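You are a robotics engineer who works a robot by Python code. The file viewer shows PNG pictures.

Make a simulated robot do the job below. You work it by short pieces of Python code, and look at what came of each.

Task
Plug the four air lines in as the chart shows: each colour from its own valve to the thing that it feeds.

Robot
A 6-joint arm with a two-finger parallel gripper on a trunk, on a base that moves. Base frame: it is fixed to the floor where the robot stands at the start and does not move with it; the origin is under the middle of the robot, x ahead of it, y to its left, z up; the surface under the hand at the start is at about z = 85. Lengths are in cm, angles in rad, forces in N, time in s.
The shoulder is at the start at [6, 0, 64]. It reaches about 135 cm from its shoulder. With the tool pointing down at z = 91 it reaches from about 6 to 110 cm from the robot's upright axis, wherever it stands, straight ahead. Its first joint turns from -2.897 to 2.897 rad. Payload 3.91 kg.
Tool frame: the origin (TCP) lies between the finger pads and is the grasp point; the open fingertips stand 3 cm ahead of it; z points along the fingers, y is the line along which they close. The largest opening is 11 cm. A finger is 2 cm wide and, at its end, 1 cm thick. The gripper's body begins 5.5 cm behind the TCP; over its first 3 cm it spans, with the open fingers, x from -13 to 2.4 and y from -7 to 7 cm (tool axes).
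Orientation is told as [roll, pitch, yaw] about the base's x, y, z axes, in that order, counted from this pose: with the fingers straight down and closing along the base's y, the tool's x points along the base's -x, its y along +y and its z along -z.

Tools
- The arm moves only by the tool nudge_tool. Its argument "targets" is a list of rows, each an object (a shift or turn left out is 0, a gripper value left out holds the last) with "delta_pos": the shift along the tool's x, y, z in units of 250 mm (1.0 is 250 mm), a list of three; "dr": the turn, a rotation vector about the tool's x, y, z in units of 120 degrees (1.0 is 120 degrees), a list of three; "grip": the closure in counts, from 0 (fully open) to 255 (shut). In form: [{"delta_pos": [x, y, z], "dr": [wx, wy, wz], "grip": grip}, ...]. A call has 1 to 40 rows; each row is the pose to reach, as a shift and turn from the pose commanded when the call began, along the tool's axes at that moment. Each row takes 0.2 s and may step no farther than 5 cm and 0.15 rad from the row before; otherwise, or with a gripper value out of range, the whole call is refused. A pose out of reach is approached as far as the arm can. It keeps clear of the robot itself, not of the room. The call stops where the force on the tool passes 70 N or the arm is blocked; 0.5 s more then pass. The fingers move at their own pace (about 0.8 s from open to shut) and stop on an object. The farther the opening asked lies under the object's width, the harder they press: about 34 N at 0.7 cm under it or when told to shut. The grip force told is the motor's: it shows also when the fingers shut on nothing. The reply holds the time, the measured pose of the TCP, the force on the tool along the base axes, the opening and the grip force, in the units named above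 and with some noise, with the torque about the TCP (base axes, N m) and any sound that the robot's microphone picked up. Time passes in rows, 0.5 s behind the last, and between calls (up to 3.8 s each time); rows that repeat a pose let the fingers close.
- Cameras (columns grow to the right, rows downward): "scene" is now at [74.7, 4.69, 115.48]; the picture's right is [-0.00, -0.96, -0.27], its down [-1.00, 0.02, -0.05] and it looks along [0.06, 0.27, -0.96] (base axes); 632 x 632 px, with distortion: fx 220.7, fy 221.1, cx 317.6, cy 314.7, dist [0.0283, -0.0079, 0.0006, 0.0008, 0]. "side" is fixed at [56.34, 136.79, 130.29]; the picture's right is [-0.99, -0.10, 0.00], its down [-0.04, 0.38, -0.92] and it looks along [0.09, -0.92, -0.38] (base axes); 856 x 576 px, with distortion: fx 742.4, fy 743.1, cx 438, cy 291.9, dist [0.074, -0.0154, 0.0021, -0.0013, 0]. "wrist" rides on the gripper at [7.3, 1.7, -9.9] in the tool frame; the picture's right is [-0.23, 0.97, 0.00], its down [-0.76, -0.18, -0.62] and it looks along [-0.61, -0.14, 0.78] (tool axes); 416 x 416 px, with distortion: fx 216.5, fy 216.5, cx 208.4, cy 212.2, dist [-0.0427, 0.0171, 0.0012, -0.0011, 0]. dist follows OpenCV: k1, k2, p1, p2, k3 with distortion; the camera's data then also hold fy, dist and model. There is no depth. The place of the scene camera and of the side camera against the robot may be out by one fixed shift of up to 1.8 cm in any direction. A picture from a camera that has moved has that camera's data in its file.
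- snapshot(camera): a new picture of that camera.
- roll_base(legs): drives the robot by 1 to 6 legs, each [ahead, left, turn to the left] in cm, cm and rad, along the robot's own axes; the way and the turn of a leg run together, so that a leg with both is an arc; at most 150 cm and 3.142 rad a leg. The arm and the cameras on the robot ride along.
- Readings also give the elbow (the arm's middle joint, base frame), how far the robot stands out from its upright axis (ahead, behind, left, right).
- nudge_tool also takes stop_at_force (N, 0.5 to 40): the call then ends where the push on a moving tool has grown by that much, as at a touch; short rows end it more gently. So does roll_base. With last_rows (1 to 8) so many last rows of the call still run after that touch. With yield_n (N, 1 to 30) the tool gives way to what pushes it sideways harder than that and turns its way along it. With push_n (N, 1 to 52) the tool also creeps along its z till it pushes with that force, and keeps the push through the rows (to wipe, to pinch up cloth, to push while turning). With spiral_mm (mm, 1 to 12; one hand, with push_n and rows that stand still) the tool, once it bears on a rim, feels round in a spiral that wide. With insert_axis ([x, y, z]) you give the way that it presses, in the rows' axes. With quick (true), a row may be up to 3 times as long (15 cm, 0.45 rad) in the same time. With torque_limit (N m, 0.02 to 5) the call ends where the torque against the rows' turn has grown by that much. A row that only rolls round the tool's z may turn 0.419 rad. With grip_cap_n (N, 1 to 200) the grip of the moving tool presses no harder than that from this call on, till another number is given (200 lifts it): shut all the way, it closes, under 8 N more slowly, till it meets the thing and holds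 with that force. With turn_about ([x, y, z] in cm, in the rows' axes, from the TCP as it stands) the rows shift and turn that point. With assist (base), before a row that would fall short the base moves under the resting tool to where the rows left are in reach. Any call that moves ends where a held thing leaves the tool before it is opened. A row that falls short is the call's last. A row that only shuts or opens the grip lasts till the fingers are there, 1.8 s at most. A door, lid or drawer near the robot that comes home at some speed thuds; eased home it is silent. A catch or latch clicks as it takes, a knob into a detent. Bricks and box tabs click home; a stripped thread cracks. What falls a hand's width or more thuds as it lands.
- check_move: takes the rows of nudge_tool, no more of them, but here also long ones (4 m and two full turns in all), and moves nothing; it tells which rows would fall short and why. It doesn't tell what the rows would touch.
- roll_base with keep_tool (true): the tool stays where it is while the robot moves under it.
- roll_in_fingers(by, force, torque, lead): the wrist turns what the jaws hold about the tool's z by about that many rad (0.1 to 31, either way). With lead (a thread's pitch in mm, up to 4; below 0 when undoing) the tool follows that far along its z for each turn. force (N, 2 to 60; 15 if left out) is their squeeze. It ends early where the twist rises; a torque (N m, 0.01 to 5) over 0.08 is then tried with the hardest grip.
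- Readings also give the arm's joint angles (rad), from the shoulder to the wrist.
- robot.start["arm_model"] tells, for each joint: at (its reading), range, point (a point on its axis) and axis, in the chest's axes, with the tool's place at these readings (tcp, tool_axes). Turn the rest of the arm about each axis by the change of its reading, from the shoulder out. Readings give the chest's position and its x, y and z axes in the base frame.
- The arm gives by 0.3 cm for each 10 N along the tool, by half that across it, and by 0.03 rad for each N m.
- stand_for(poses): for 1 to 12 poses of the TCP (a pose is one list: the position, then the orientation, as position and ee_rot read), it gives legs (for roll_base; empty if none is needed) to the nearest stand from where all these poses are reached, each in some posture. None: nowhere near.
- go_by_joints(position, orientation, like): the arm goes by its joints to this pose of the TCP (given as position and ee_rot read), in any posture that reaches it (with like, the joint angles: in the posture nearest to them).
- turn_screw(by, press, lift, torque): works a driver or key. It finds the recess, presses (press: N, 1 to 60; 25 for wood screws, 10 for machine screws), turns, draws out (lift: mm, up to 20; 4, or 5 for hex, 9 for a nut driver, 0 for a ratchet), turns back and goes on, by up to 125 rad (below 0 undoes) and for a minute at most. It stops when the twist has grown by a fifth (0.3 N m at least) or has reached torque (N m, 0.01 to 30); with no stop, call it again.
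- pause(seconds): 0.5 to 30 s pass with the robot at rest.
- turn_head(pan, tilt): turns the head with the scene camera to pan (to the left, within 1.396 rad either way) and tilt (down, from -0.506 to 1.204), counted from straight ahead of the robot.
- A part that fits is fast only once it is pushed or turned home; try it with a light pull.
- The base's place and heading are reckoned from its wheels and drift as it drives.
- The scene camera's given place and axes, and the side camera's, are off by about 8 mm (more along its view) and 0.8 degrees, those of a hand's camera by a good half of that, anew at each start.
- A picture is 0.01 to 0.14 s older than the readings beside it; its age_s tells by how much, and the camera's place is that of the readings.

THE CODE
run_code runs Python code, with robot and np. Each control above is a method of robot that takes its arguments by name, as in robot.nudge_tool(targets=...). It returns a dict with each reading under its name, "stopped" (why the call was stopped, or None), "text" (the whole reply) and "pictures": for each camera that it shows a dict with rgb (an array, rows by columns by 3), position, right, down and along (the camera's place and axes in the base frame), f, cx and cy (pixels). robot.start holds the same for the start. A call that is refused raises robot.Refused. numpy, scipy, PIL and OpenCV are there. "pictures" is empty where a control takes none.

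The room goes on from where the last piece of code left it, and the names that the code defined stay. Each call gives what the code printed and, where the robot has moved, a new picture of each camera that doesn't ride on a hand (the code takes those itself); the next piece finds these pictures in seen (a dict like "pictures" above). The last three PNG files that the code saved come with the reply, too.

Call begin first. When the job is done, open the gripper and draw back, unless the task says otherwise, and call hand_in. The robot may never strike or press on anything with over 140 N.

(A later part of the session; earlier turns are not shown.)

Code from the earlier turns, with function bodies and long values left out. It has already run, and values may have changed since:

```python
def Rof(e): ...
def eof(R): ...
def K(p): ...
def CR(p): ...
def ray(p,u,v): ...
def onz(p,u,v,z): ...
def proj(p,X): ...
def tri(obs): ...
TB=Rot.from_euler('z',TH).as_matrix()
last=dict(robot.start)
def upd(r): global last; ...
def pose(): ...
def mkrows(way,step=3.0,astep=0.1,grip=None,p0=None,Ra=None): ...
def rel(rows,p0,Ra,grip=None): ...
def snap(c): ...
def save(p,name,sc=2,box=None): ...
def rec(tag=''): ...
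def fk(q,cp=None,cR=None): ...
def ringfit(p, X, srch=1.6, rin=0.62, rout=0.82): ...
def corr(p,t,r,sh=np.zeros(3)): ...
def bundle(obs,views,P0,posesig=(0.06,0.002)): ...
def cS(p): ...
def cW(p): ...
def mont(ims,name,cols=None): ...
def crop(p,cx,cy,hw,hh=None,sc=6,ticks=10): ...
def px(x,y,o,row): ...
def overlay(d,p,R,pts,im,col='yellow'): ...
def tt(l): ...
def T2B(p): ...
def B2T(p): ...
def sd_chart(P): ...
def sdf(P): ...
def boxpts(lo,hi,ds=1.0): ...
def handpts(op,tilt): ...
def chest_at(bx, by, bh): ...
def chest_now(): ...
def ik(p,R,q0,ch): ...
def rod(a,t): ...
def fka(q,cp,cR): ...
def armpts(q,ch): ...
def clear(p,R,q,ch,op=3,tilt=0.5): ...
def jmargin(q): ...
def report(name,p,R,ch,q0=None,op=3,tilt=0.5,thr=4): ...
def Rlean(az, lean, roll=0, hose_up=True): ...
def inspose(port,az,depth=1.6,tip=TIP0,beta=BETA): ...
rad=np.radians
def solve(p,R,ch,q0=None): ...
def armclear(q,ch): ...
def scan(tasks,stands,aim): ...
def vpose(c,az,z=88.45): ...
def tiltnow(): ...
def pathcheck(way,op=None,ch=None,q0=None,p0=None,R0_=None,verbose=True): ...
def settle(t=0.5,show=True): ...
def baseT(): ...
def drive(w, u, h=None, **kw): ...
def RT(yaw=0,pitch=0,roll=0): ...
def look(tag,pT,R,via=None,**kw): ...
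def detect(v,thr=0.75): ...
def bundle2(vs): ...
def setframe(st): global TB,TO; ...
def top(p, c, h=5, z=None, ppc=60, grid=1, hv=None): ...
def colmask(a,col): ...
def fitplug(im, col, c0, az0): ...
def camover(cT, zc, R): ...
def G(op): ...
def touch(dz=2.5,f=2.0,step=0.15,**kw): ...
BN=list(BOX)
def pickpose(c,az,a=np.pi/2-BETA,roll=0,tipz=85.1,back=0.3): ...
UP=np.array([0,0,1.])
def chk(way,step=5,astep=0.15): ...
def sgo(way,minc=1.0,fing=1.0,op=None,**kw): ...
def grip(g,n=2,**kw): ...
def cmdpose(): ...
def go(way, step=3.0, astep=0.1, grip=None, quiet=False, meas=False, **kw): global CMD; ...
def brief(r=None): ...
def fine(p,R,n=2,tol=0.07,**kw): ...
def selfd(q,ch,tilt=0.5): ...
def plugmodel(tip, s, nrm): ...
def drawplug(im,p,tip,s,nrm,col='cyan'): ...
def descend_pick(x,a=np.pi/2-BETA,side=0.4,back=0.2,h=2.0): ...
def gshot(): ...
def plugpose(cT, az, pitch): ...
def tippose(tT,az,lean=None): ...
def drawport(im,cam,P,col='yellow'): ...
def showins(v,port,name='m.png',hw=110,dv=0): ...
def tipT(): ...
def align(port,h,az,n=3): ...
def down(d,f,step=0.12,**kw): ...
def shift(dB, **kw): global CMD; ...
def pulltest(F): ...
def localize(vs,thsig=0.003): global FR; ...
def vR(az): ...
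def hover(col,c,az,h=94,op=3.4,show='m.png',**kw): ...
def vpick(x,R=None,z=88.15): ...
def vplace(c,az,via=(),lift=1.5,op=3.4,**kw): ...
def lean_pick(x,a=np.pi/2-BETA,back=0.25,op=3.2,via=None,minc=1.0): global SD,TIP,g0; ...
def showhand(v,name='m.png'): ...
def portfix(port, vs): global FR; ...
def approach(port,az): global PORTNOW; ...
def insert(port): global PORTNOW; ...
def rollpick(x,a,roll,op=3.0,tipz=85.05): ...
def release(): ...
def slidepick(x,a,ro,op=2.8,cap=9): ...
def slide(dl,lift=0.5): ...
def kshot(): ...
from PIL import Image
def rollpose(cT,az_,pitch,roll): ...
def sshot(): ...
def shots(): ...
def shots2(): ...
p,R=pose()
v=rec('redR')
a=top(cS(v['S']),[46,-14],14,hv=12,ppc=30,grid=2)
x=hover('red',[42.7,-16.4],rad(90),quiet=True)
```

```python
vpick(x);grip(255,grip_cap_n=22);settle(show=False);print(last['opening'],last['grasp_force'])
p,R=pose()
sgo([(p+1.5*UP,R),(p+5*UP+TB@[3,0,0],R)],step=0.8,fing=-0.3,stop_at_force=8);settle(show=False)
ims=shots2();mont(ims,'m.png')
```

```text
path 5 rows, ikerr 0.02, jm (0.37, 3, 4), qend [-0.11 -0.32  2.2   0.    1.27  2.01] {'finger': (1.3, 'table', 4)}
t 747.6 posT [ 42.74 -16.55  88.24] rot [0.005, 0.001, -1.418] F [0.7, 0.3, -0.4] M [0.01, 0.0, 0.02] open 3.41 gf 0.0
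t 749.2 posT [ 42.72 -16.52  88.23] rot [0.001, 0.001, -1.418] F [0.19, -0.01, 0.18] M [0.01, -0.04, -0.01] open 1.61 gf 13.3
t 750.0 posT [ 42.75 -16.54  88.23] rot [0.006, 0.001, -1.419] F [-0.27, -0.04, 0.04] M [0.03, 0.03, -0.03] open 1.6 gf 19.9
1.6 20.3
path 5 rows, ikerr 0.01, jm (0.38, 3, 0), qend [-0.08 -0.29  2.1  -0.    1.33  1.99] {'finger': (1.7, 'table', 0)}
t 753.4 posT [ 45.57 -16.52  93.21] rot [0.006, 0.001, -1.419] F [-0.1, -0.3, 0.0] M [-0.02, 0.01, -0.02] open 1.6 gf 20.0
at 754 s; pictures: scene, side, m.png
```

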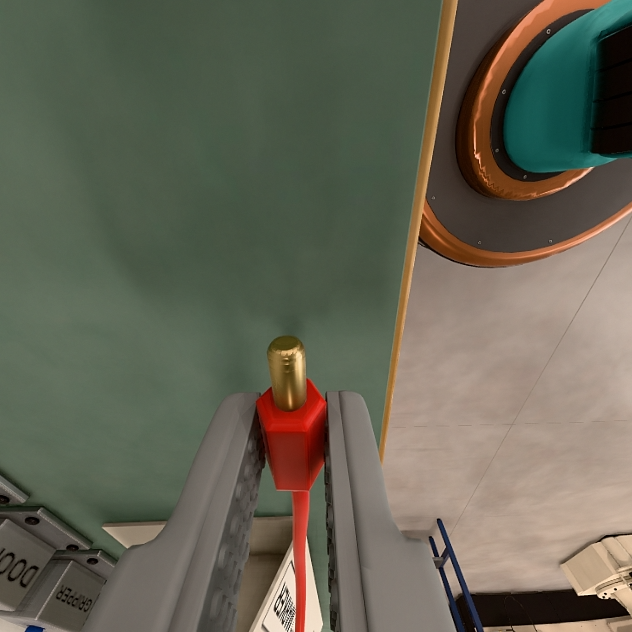

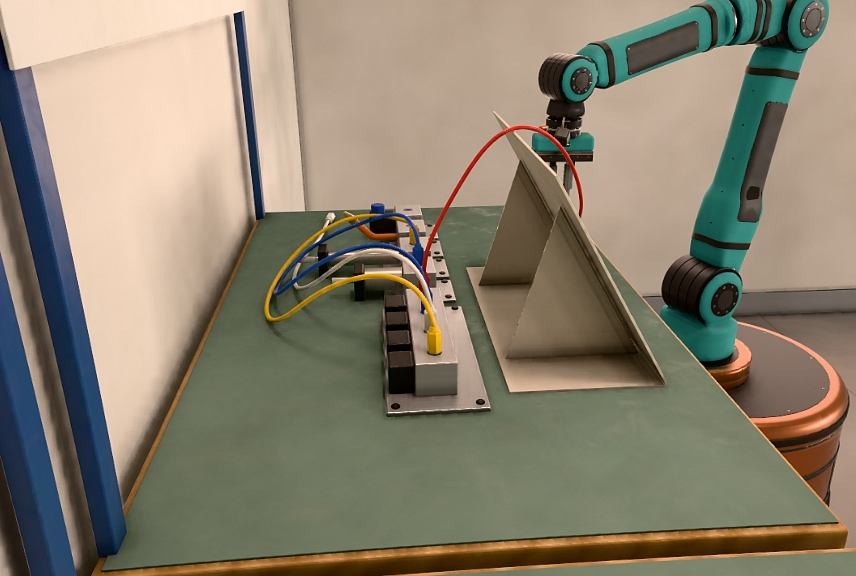

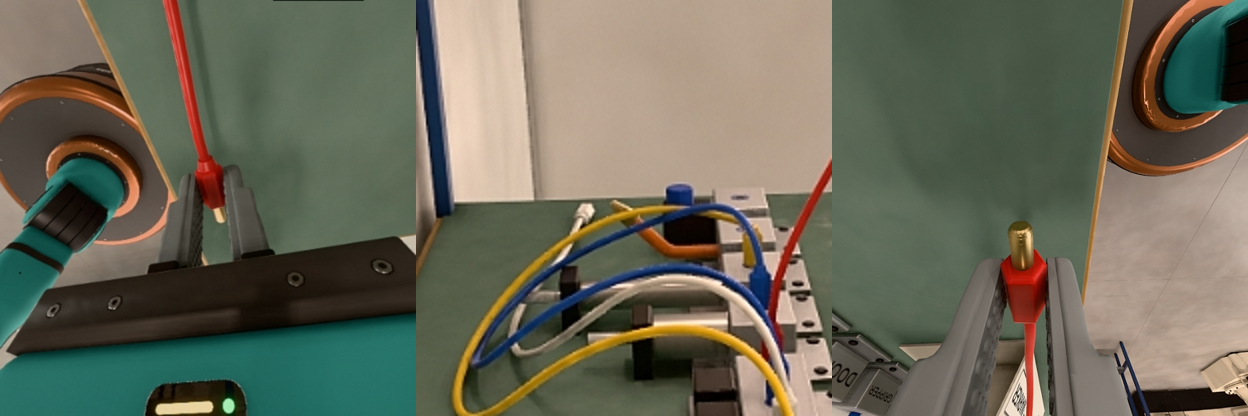

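```python
def shots3():
    s=snap('scene');w=snap('wrist');d=snap('side')
    return [Image.fromarray(w['rgb']),crop(d,480,180,104,104,sc=2,ticks=0),Image.fromarray(s['rgb']).resize((416,416))]
ims=[]
for c,a_ in (([50,-23,104],80),([57,-28,114],70),([67,-30,120],65)):
    r=sgo([(T2B(c),vR(rad(a_)))],step=0.8,stop_at_force=4,quiet=True);settle(show=False);ims+=shots3();print(last['opening'],last['mean force'])
    if r['stopped']:break
mont(ims,'m.png',cols=3)
```

```text
path 9 rows, ikerr 0.00, jm (0.48, 5, 8), qend [ 0.09 -0.26  1.87 -0.    1.53  1.94] {}
1.6 [-0.1, 0.04, -0.11]
path 9 rows, ikerr 0.02, jm (0.31, 5, 8), qend [ 0.22 -0.13  1.58 -0.    1.69  1.99] {}
1.6 [0.25, -0.12, -0.03]
path 8 rows, ikerr 0.00, jm (0.19, 5, 7), qend [ 0.26  0.06  1.27 -0.    1.81  2.03] {}
1.6 [-0.18, 0.12, -0.17]
at 772 s; pictures: scene, side, m.png
```

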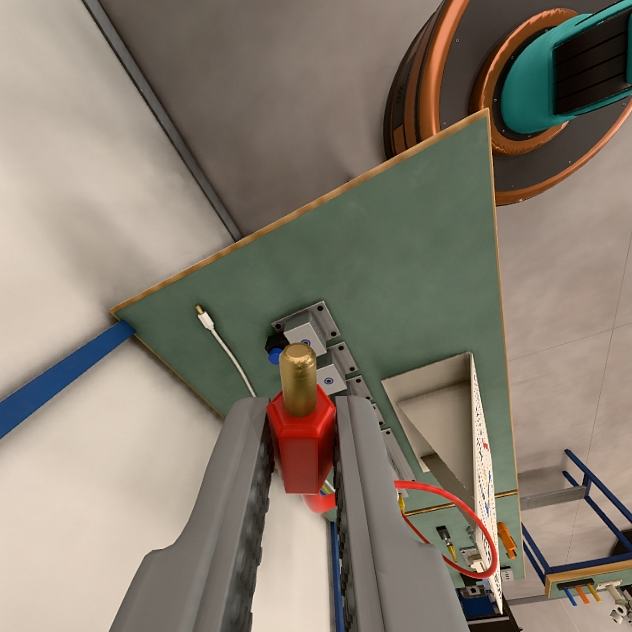

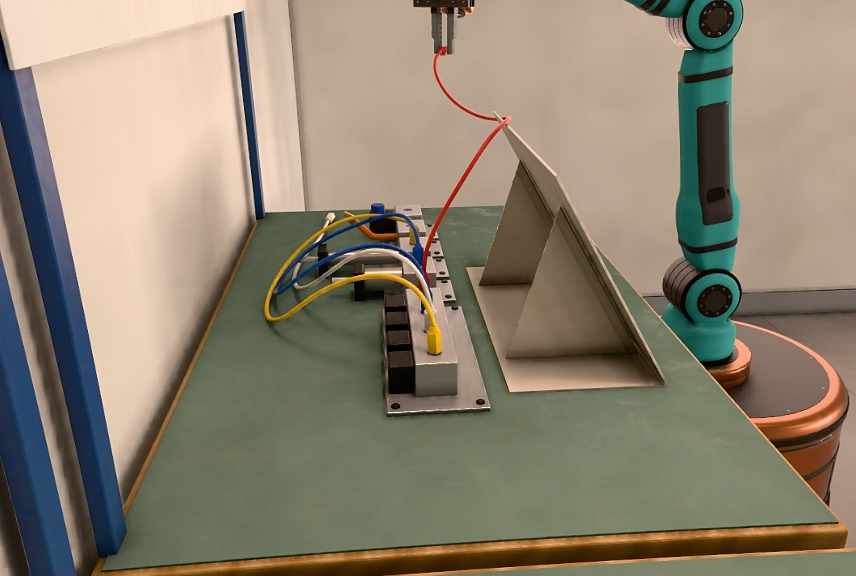

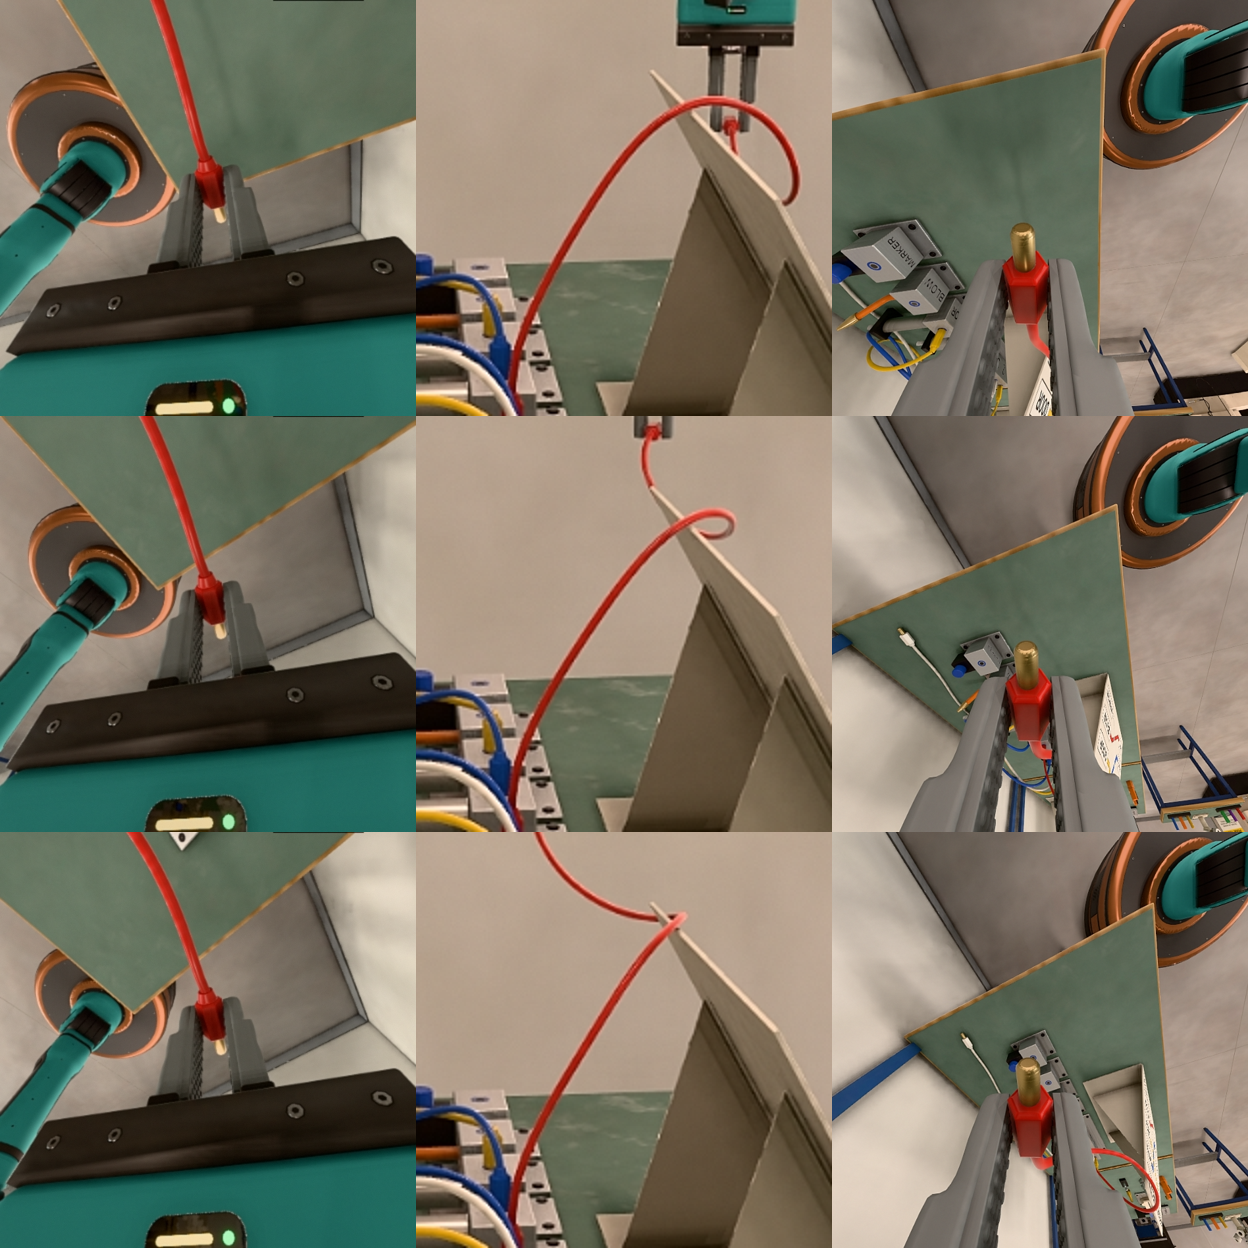

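```python
ims=[]
for c,a_ in (([73,-32,121],75),([80,-32,121],88)):
    r=sgo([(T2B(c),vR(rad(a_)))],step=0.6,stop_at_force=4,quiet=True);settle(show=False);ims+=shots3();print(last['opening'],last['mean force'],[l for l in r['text'].split('\n') if 'heard' in l])
    if r['stopped']:break
mont(ims,'m.png',cols=3)
```

```text
path 5 rows, ikerr 0.02, jm (0.15, 5, 4), qend [ 0.3   0.18  1.11 -0.    1.86  1.83] {}
1.6 [-0.16, -0.19, -0.52] []
path 5 rows, ikerr 0.00, jm (0.1, 5, 4), qend [ 0.3   0.32  0.91 -0.    1.91  1.6 ] {}
1.6 [0.01, -0.19, 0.09] []
at 780 s; pictures: scene, side, m.png
```

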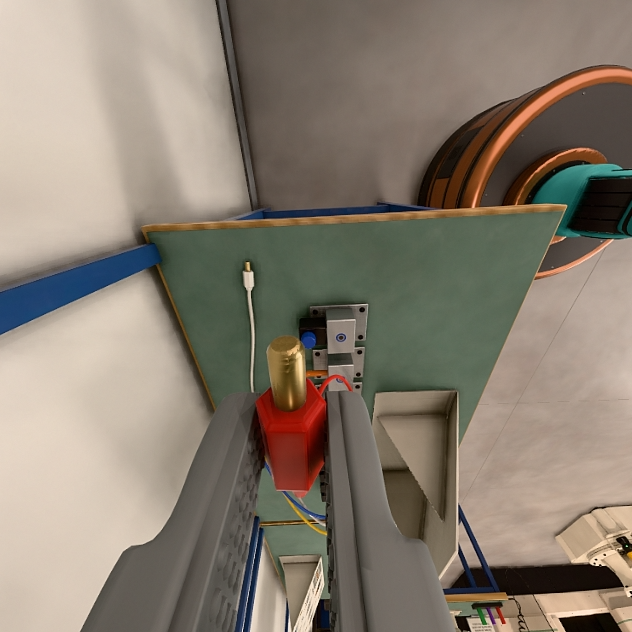

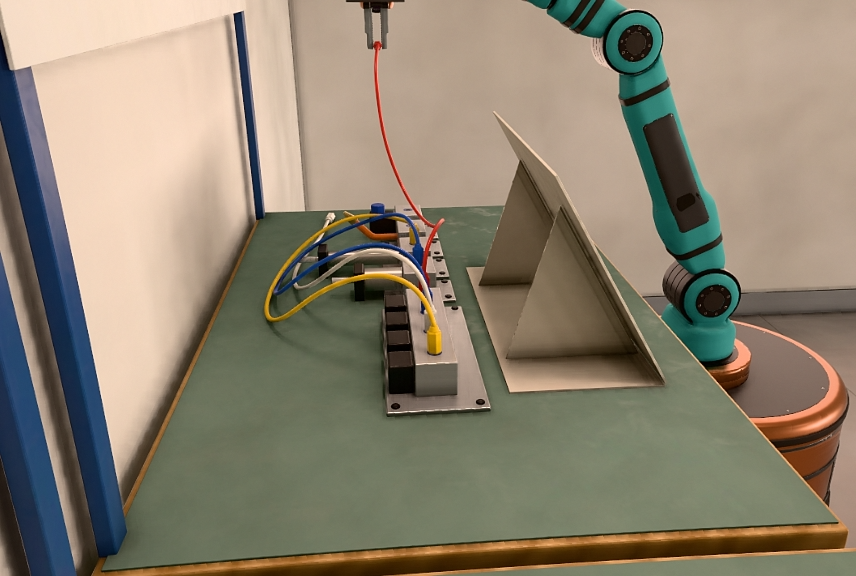

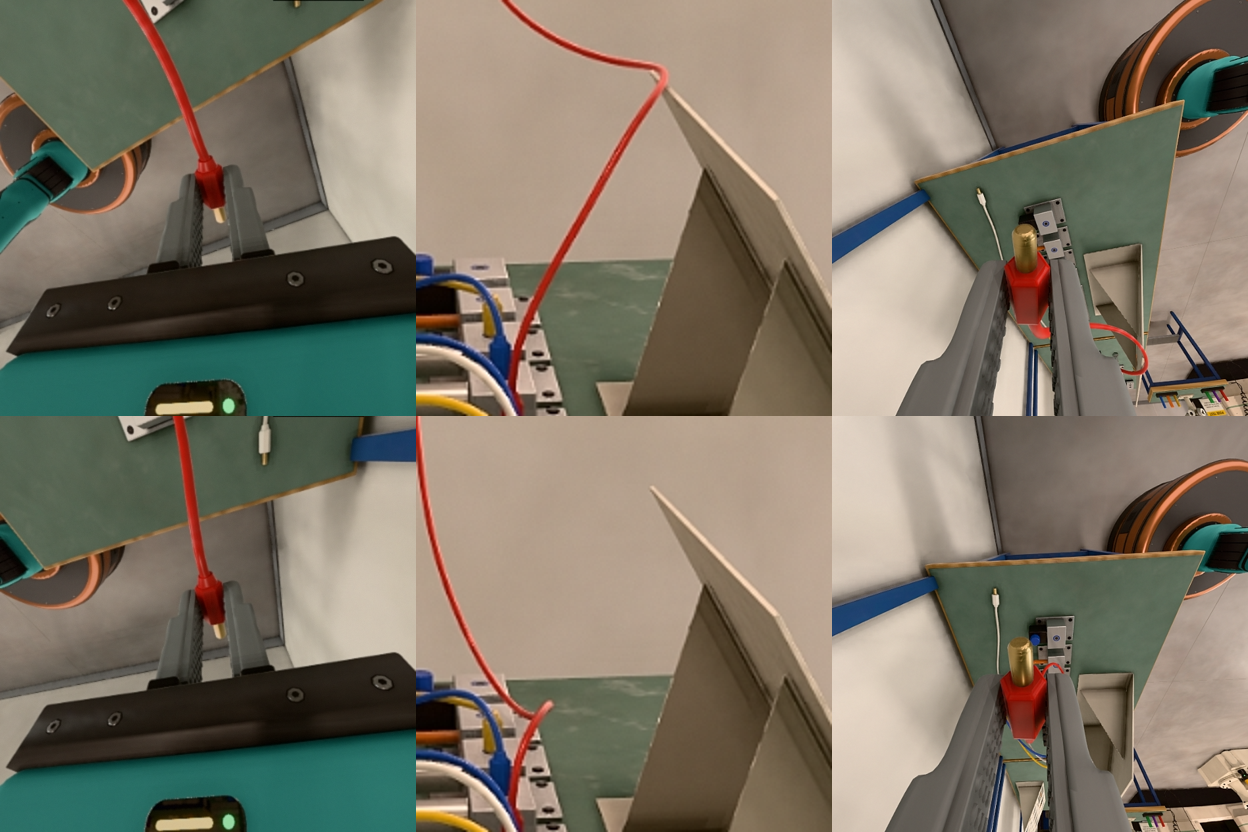

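```python
for c,a_ in (([60,-27],80),([58,-27],75),([60,-26],72),([56,-27],65)):
    pp,Rp=pickpose(c,rad(a_),tipz=84.95,back=0.25)
    w_=[(T2B([c[0],c[1],105]),vR(rad(a_))),(T2B([c[0],c[1],94]),vR(rad(a_))),(pp+2.2*UP,Rp),(pp,Rp)]
    print(c,a_);pathcheck(w_,op=3.2);print(chk(w_)[:150])
```

```text
[60, -27] 80
path 43 rows, ikerr 0.02, jm (0.13, 5, 0), qend [-0.08  0.09  1.98 -0.71  1.62  2.29] {'finger': (-0.0, 'table', 42), 'carrier': (3.4, 'table', 42), 'wcam': (1.6, 'table', 42)}
every row is in reach
[58, -27] 75
path 44 rows, ikerr 0.02, jm (0.13, 5, 0), qend [-0.08  0.08  1.99 -0.67  1.66  2.35] {'finger': (-0.0, 'table', 43), 'carrier': (3.4, 'table', 43), 'wcam': (1.6, 'table', 43)}
every row is in reach
[60, -26] 72
path 43 rows, ikerr 0.02, jm (0.13, 5, 0), qend [-0.08  0.12  1.93 -0.64  1.7   2.38] {'finger': (-0.0, 'table', 42), 'carrier': (3.4, 'table', 42), 'wcam': (1.6, 'table', 42)}
every row is in reach
[56, -27] 65
path 45 rows, ikerr 0.02, jm (0.13, 5, 0), qend [-0.06  0.08  1.98 -0.58  1.74  2.46] {'finger': (-0.0, 'table', 44), 'carrier': (3.4, 'table', 44), 'wcam': (1.6, 'table', 44)}
every row is in reach
at 780 s; pictures: scene, side
```

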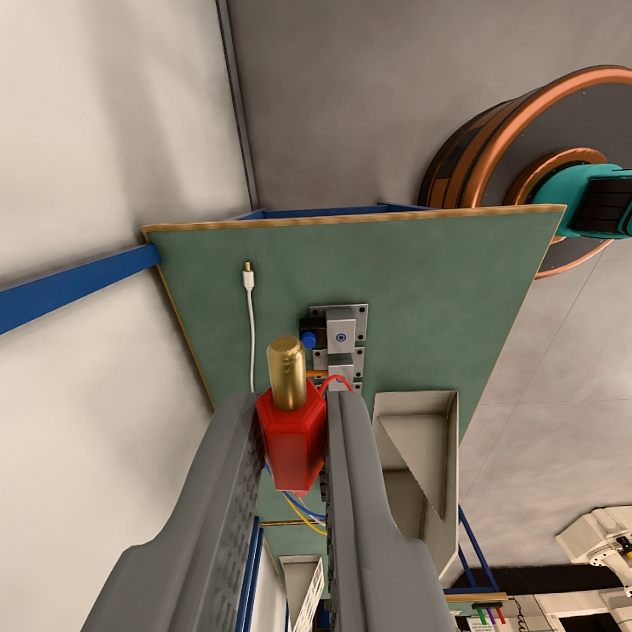

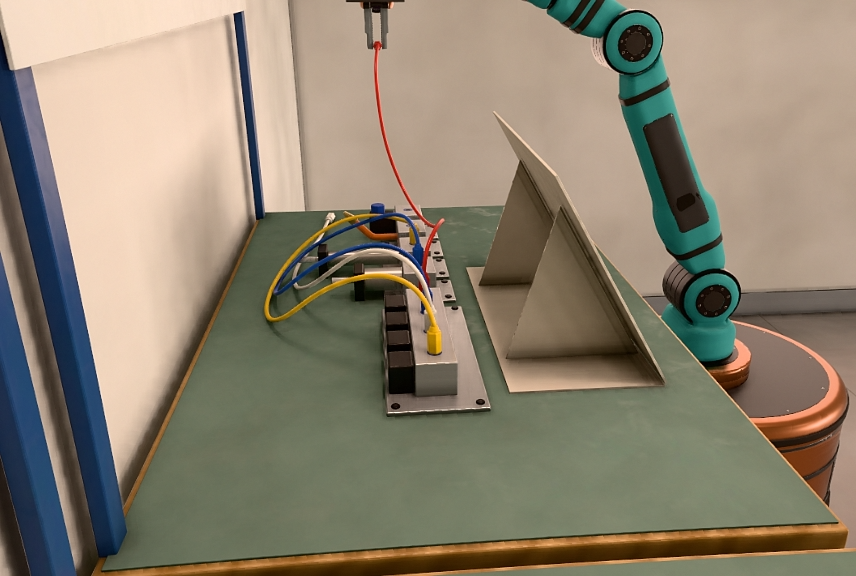

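```python
ims=[]
for c,a_ in (([66,-34,114],72),([56,-33,103],62),([54,-29,92],60)):
    r=sgo([(T2B(c),vR(rad(a_)))],step=0.9,stop_at_force=4,quiet=True);settle(show=False);ims+=shots3();print(last['opening'],last['mean force'])
    if r['stopped']:break
mont(ims,'m.png',cols=3)
```

```text
path 11 rows, ikerr 0.02, jm (0.13, 5, 0), qend [ 0.33  0.01  1.44 -0.    1.69  1.84] {}
1.6 [0.22, 0.01, -0.52]
path 10 rows, ikerr 0.02, jm (0.33, 5, 0), qend [ 0.32 -0.18  1.83 -0.    1.49  2.03] {}
1.59 [-0.09, -0.07, -0.29]
path 8 rows, ikerr 0.02, jm (0.52, 3, 7), qend [ 0.23 -0.19  2.04 -0.    1.29  2.15] {}
1.59 [0.12, -0.37, 0.25]
at 801 s; pictures: scene, side, m.png
```

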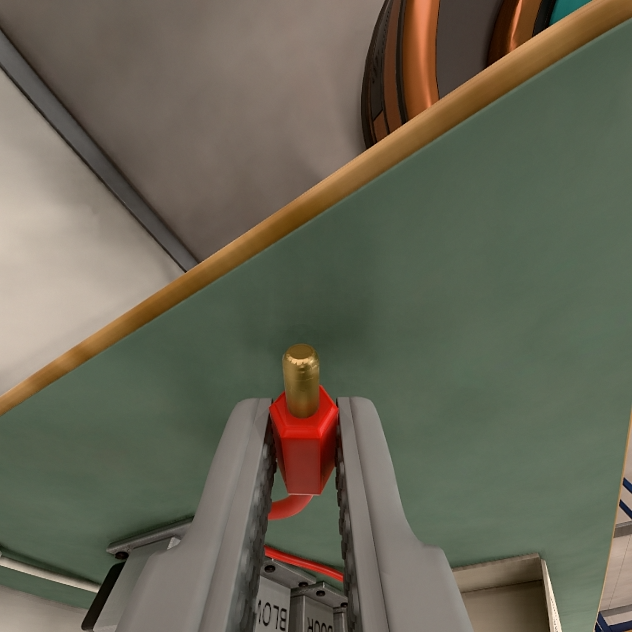

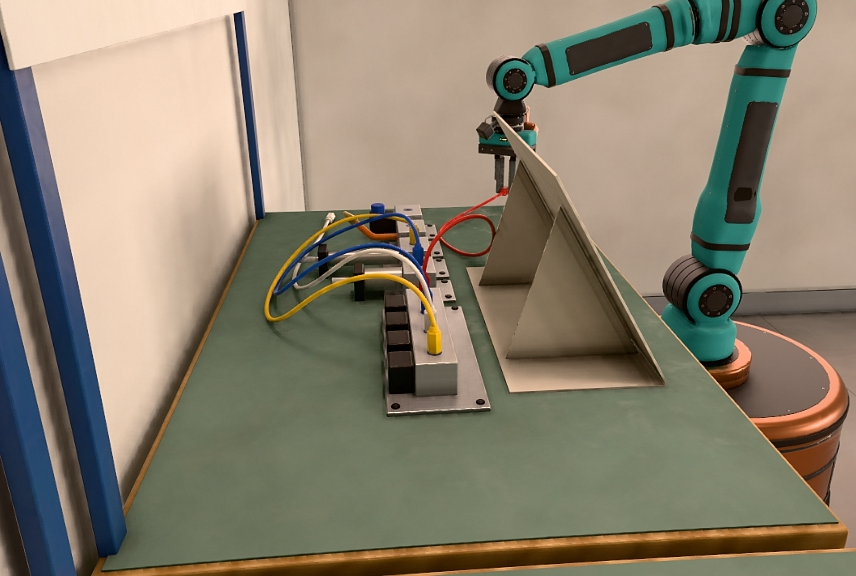

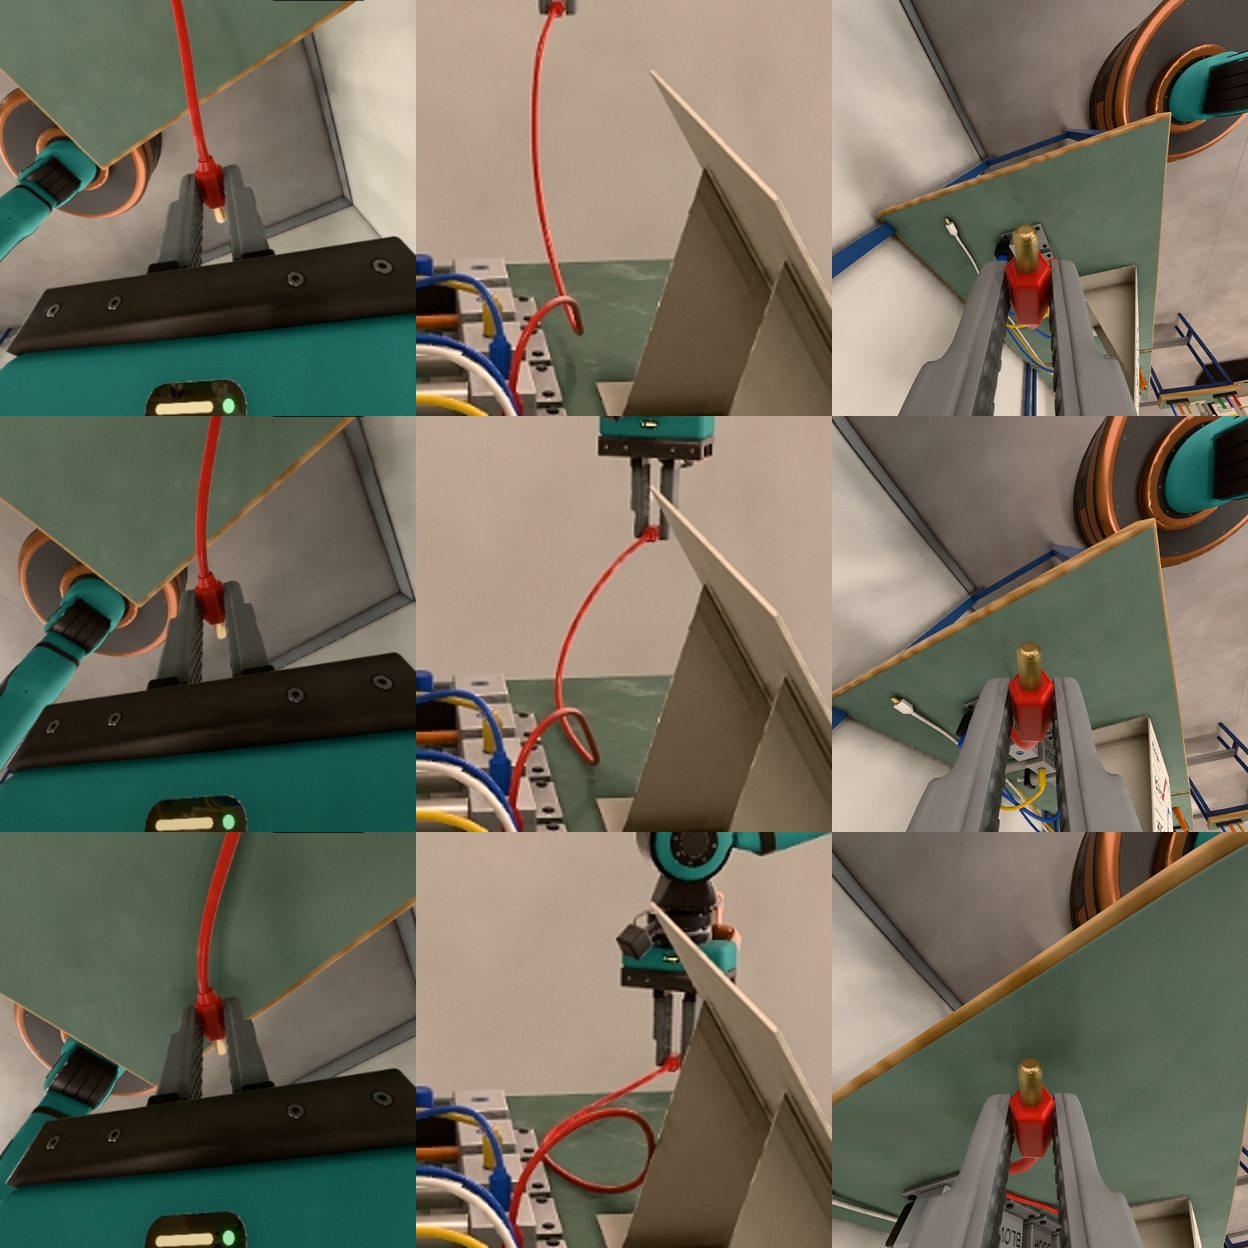

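```python
for c,a_ in (([50,-26],55),([50,-26],45)):
    pp,Rp=pickpose(c,rad(a_),tipz=84.95,back=0.25)
    w_=[(T2B([c[0],c[1],94]),vR(rad(a_))),(pp+2.2*UP,Rp),(pp,Rp)]
    print(c,a_);pathcheck(w_,op=3.2);print(chk(w_)[:150])
sgo([(T2B([50,-26.5,90.5]),vR(rad(62)))],step=0.6,stop_at_force=4,quiet=True);settle(show=False)
ims=shots3();mont(ims,'m.png')
```

```text
[50, -26] 55
path 21 rows, ikerr 0.02, jm (0.15, 5, 18), qend [-0.07  0.04  2.04 -0.46  1.82  2.61] {'finger': (-0.0, 'table', 20), 'carrier': (3.4, 'table', 20), 'wcam': (1.6, 'table', 20)}
every row is in reach
[50, -26] 45
path 22 rows, ikerr 0.02, jm (0.1, 5, 19), qend [-0.03  0.06  2.01 -0.37  1.87  2.71] {'finger': (-0.0, 'table', 21), 'carrier': (3.4, 'table', 21), 'wcam': (1.6, 'table', 21)}
would fall short: row 8, 9 (row 8: the arm would meet the robot's body; short by 0.4 cm and 0.087 rad; no clear posture reaches the last pose from her
path 4 rows, ikerr 0.02, jm (0.45, 3, 3), qend [ 0.17 -0.25  2.12 -0.    1.27  2.18] {'finger': (2.5, 'table', 3)}
at 804 s; pictures: scene, side, m.png
```

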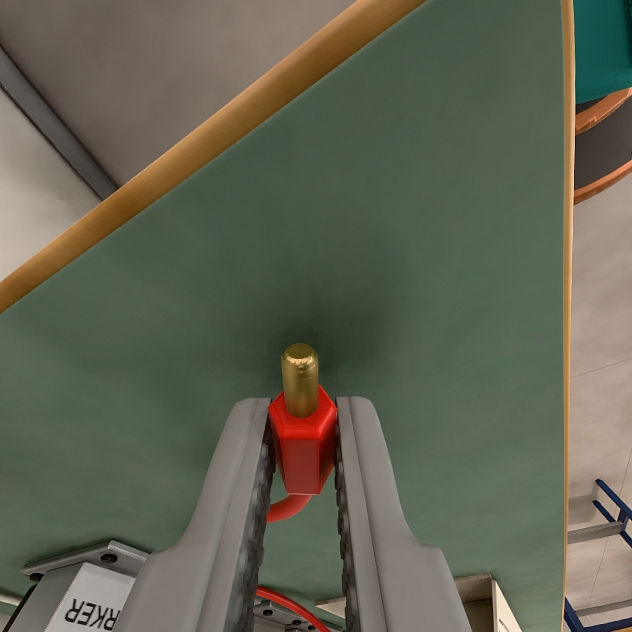

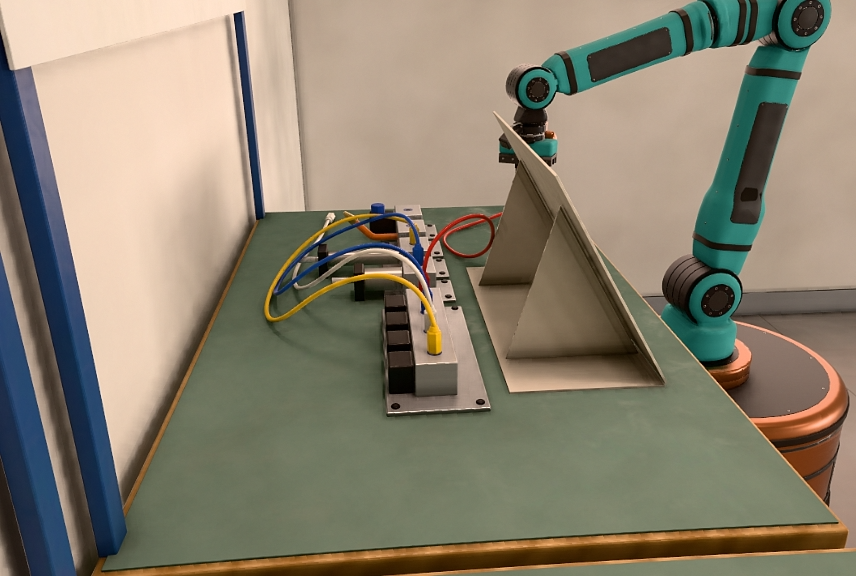

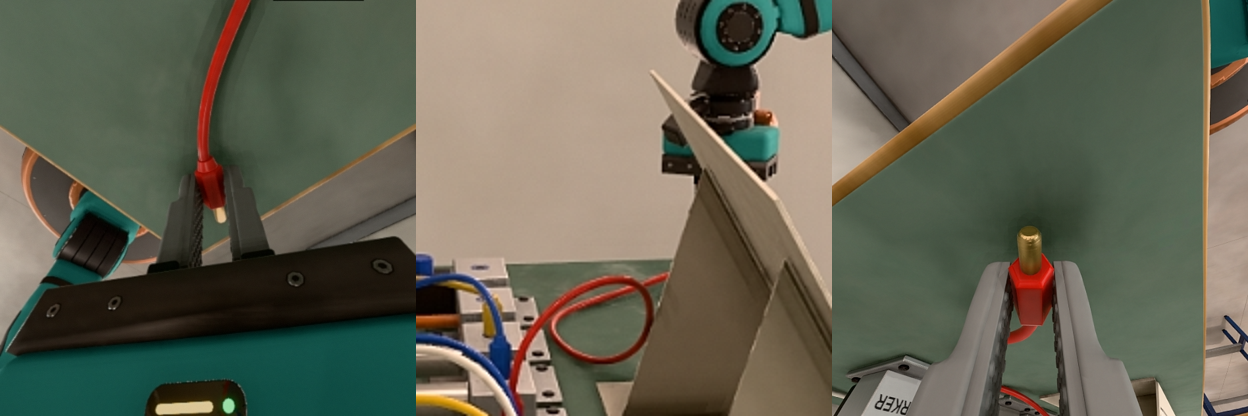

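```python
for c,a_ in (([62,-28],65),([62,-28],52)):
    pp,Rp=pickpose(c,rad(a_),tipz=84.95,back=0.25)
    w_=[(T2B([c[0],c[1],94]),vR(rad(a_))),(pp+2.2*UP,Rp),(pp,Rp)]
    print(c,a_);pathcheck(w_,op=3.2);print(chk(w_)[:150])
sgo([(T2B([54,-30,91.5]),vR(rad(66))),(T2B([61,-31,91]),vR(rad(70))),(T2B([62,-28.5,89.5]),vR(rad(68)))],step=0.6,stop_at_force=4,quiet=True);settle(show=False)
ims=shots3();mont(ims,'m.png')
```

```text
[62, -28] 65
path 26 rows, ikerr 0.02, jm (0.24, 5, 23), qend [-0.02  0.18  1.87 -0.61  1.74  2.41] {'finger': (-0.0, 'table', 25), 'carrier': (3.4, 'table', 25), 'body': (2.5, 'bMARKER', 25), 'wcam': (-0.2, 'bMARKER', 24), 'flange': (3.9, 'bMARKER', 25)}
every row is in reach
[62, -28] 52
path 26 rows, ikerr 0.02, jm (0.14, 5, 23), qend [ 0.03  0.22  1.81 -0.5   1.84  2.55] {'finger': (-0.0, 'table', 25), 'carrier': (3.4, 'table', 25), 'body': (3.1, 'bMARKER', 25), 'wcam': (-2.9, 'bMARKER', 25), 'flange': (2.4, 'bMARKER', 25)}
every row is in reach
path 12 rows, ikerr 0.02, jm (0.47, 3, 0), qend [ 0.23 -0.04  1.95 -0.    1.24  2.01] {'finger': (1.5, 'table', 11)}
at 811 s; pictures: scene, side, m.png
```

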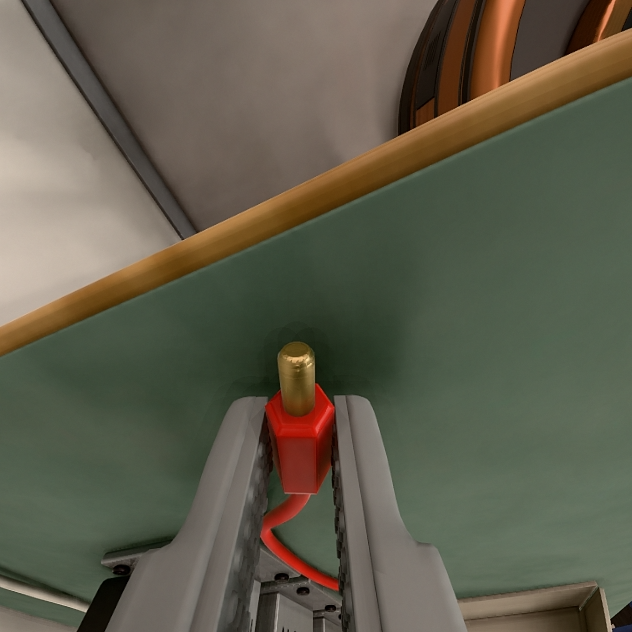

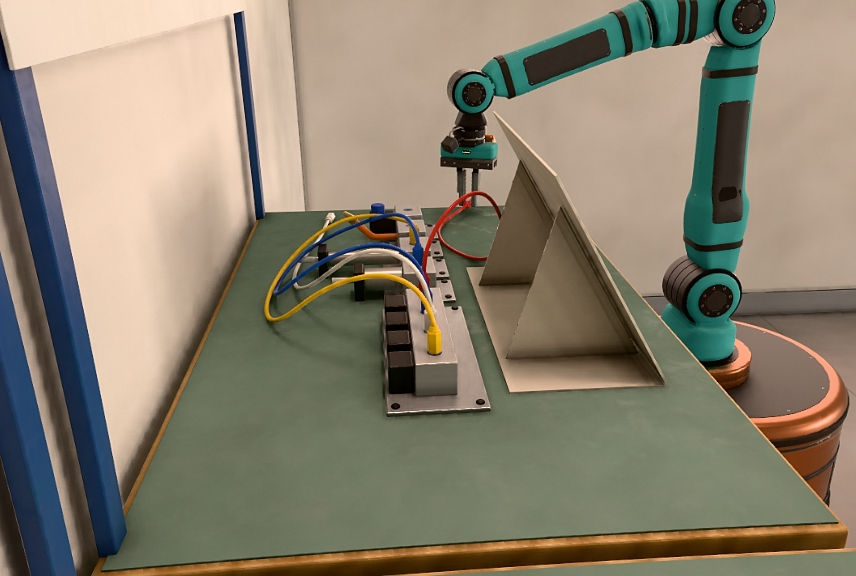

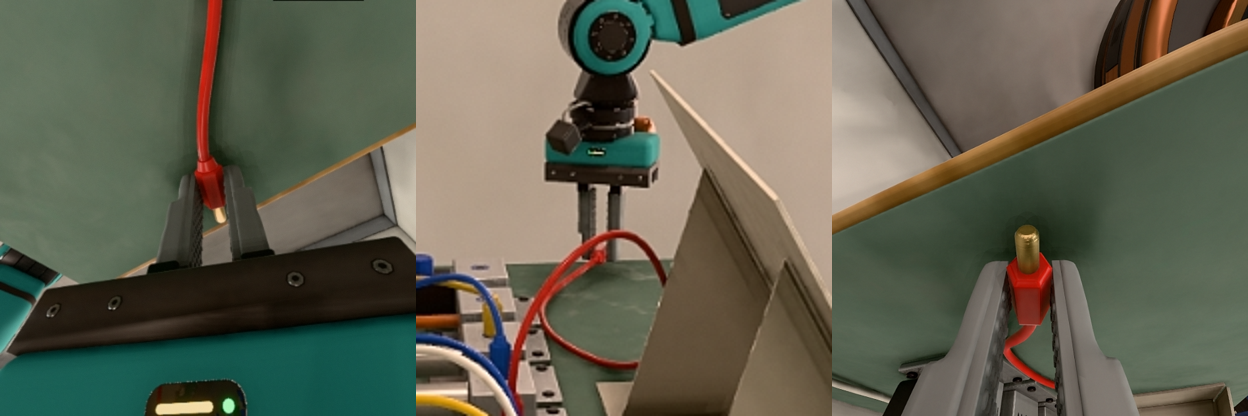

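```python
ims=[]
sgo([(T2B([57,-33,91.5]),vR(rad(68))),(T2B([52,-40,92]),vR(rad(70)))],step=0.7,stop_at_force=4,quiet=True);settle(show=False);ims+=shots3();print(last['mean force'])
sgo([(T2B([54,-37,91.5]),vR(rad(100))),(T2B([58,-31,90.5]),vR(rad(105))),(T2B([59,-27.5,89.5]),vR(rad(100)))],step=0.6,astep=0.05,stop_at_force=4,quiet=True);settle(show=False)
ims+=shots3();mont(ims,'m.png',cols=3)
```

```text
path 11 rows, ikerr 0.01, jm (0.51, 3, 10), qend [ 0.47 -0.21  2.05 -0.    1.3   1.74] {'finger': (1.9, 'table', 0)}
[0.1, 0.14, -0.45]
path 17 rows, ikerr 0.02, jm (0.51, 3, 0), qend [ 0.21 -0.09  1.99 -0.    1.24  1.48] {'finger': (1.5, 'table', 16)}
at 826 s; pictures: scene, side, m.png
```

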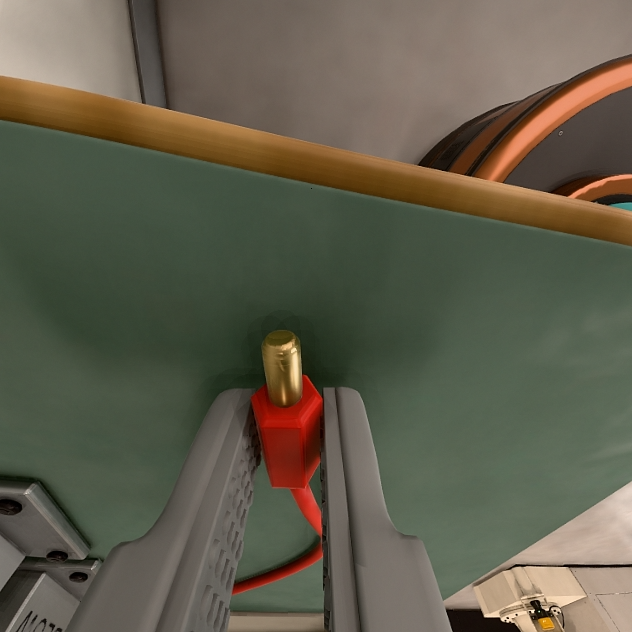

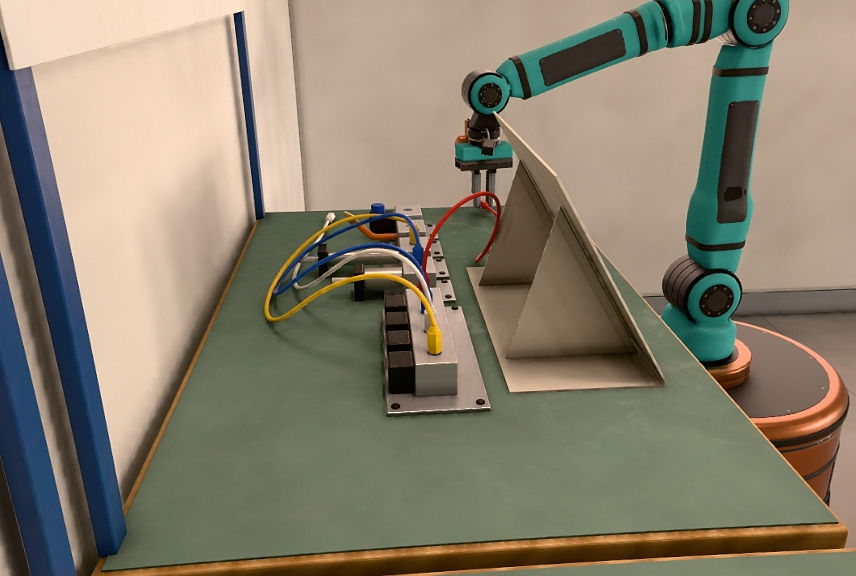

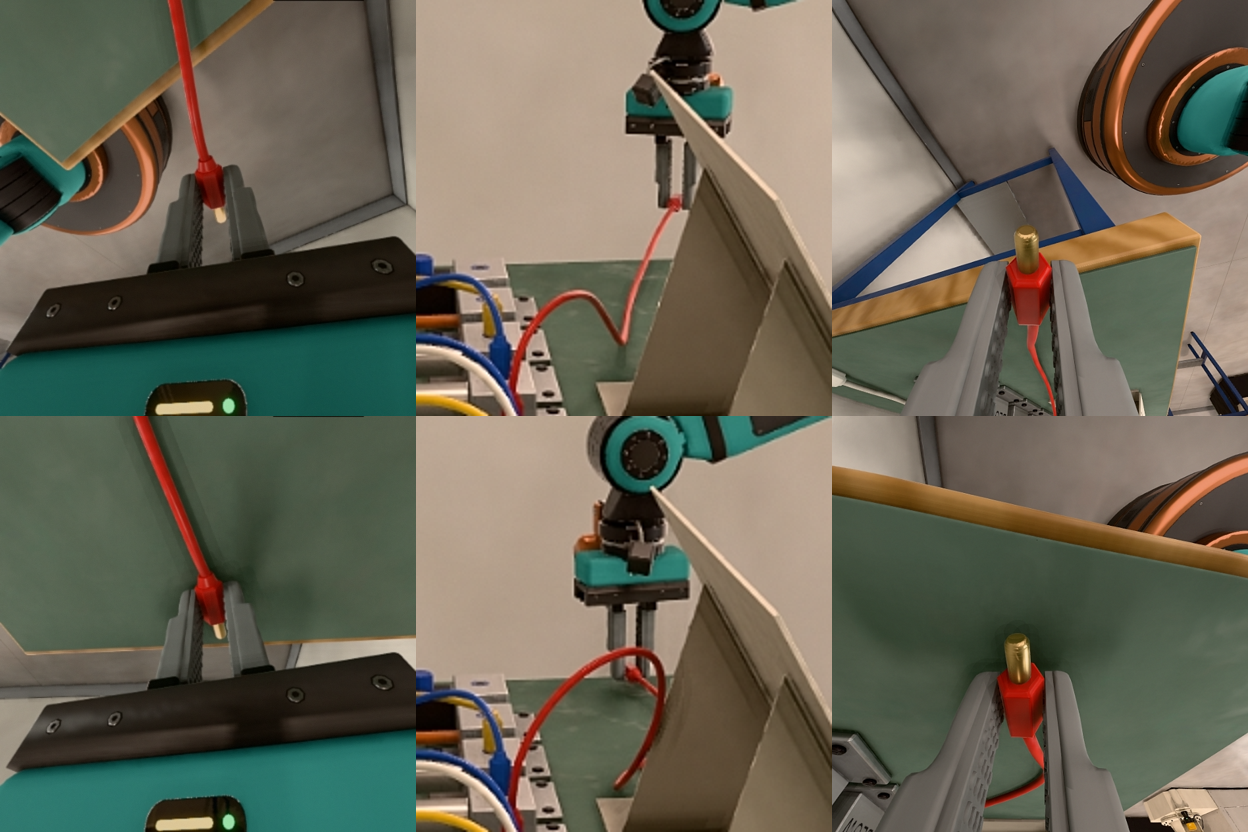

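```python
go([(T2B([59,-27.5,88.22]),vR(rad(100)))],step=0.25,stop_at_force=4)
grip(G(3.4));settle(show=False)
x=hover('red',[59,-27.5],rad(100),step=1.0,quiet=True)
```

```text
t 827.8 posT [ 59.1  -27.56  88.31] rot [-0.001, -0.004, -1.193] F [0.5, -0.4, 0.2] M [-0.01, -0.04, 0.01] open 1.59 gf 19.7
t 828.5 posT [ 59.09 -27.58  88.29] rot [-0.003, -0.004, -1.193] F [-0.25, -0.21, 0.36] M [0.0, -0.01, -0.04] open 3.39 gf 0.0
path 5 rows, ikerr 0.02, jm (0.57, 3, 0), qend [ 0.18 -0.11  1.93 -0.    1.33  1.51] {'finger': (1.4, 'table', 0)}
red [ 58.49 -29.09] az deg 100.0763146720514
at 831 s; pictures: scene, side, m.png
```

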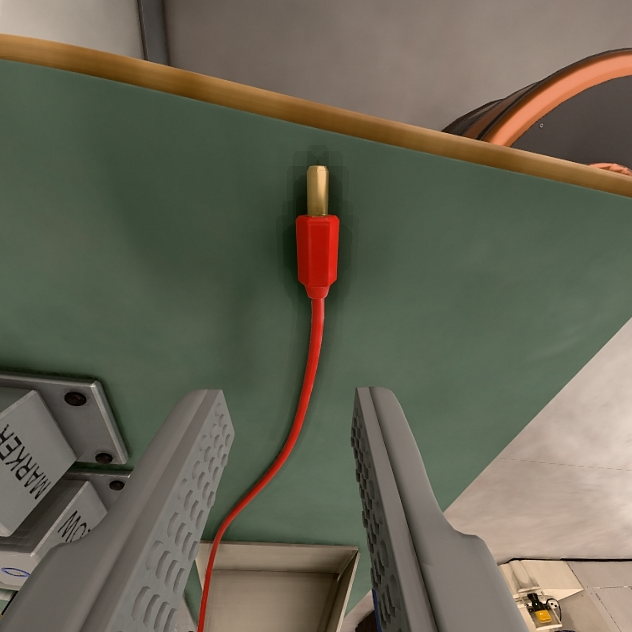

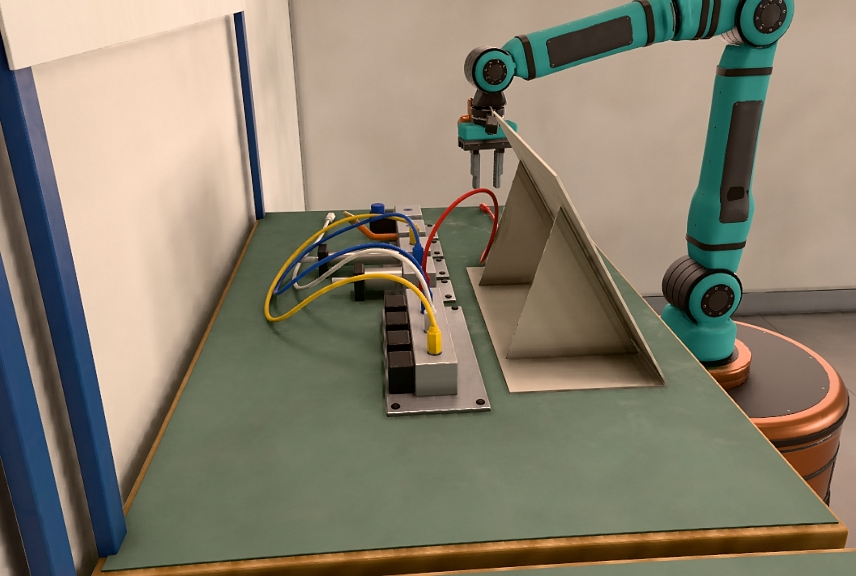

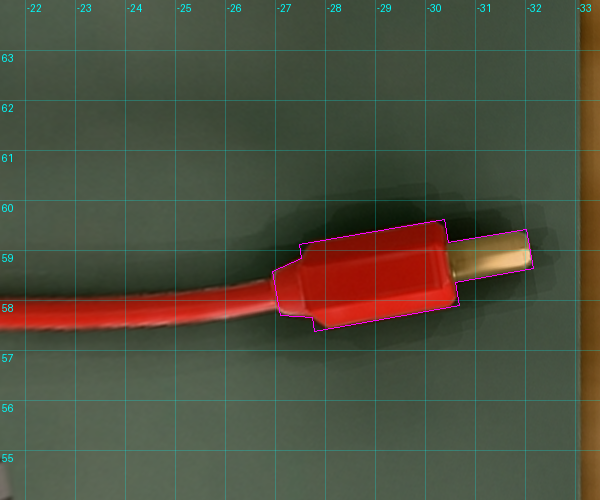

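```python
v=rec('red');im=top(cS(v['S']),x[:2],6,hv=5,ppc=50);x2=fitplug(im,'red',x[:2],x[2]);print(x2,x)
assert np.linalg.norm(x2[:2]-x[:2])<0.1
x=x2;PORTNOW='BLOW'
lean_pick(x)
showhand(rec('g1'));print(last['opening'])
```

```text
[ 58.49 -29.09   1.75] [ 58.49 -29.09   1.75]
path 18 rows, ikerr 0.01, jm (0.45, 3, 17), qend [-0.1  -0.04  2.11 -0.86  1.4   2.09] {'finger': (-0.0, 'table', 17), 'carrier': (3.4, 'table', 17), 'wcam': (1.6, 'table', 17)}
t 838.9 posT [ 58.08 -27.12  87.75] rot [0.003, -0.871, -1.2] F [-0.4, -0.2, 0.2] M [-0.01, -0.02, 0.02] open 3.12 gf 0.1
    ["stopped in row 12: the force on the tool changed by as much as was asked; the commanded pose now lies on the row's line, as far along as the tool got"]
tip-port [-16.42 -26.91  -4.32] F [ 0.06 -0.12  0.68] M [-0.01, 0.01, 0.0] open 3.12 []
tip-port [-16.42 -26.91  -4.31] F [ 0.92 -0.82  4.14] M [-0.07, 0.02, -0.01] open 3.12 []
corner z 84.98 off planned (tool y, along hose) 0.05 -0.02
t 842.7 posT [ 58.22 -27.2   87.66] rot [0.0, -0.874, -1.197] F [0.06, -0.53, 3.92] M [-0.04, -0.01, -0.02] open 1.66 gf 10.1
t 843.1 posT [ 58.22 -27.2   87.66] rot [0.001, -0.875, -1.196] F [-0.07, 1.33, 3.9] M [-0.04, -0.05, 0.03] open 1.62 gf 19.3
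TIP [-1.75  0.    5.  ] SD [-0.64  0.    0.77]
t 844.9 posT [ 58.14 -27.2   89.6 ] rot [-0.001, -0.875, -1.196] F [0.0, -0.2, -0.1] M [-0.01, 0.0, 0.01] open 1.62 gf 19.3
t 845.4 posT [ 58.11 -27.18  89.65] rot [-0.001, -0.875, -1.196] F [0.04, -0.37, -0.42] M [0.0, 0.02, 0.01] open 1.62 gf 19.5
1.62
at 845 s; pictures: scene, side, m.png
```

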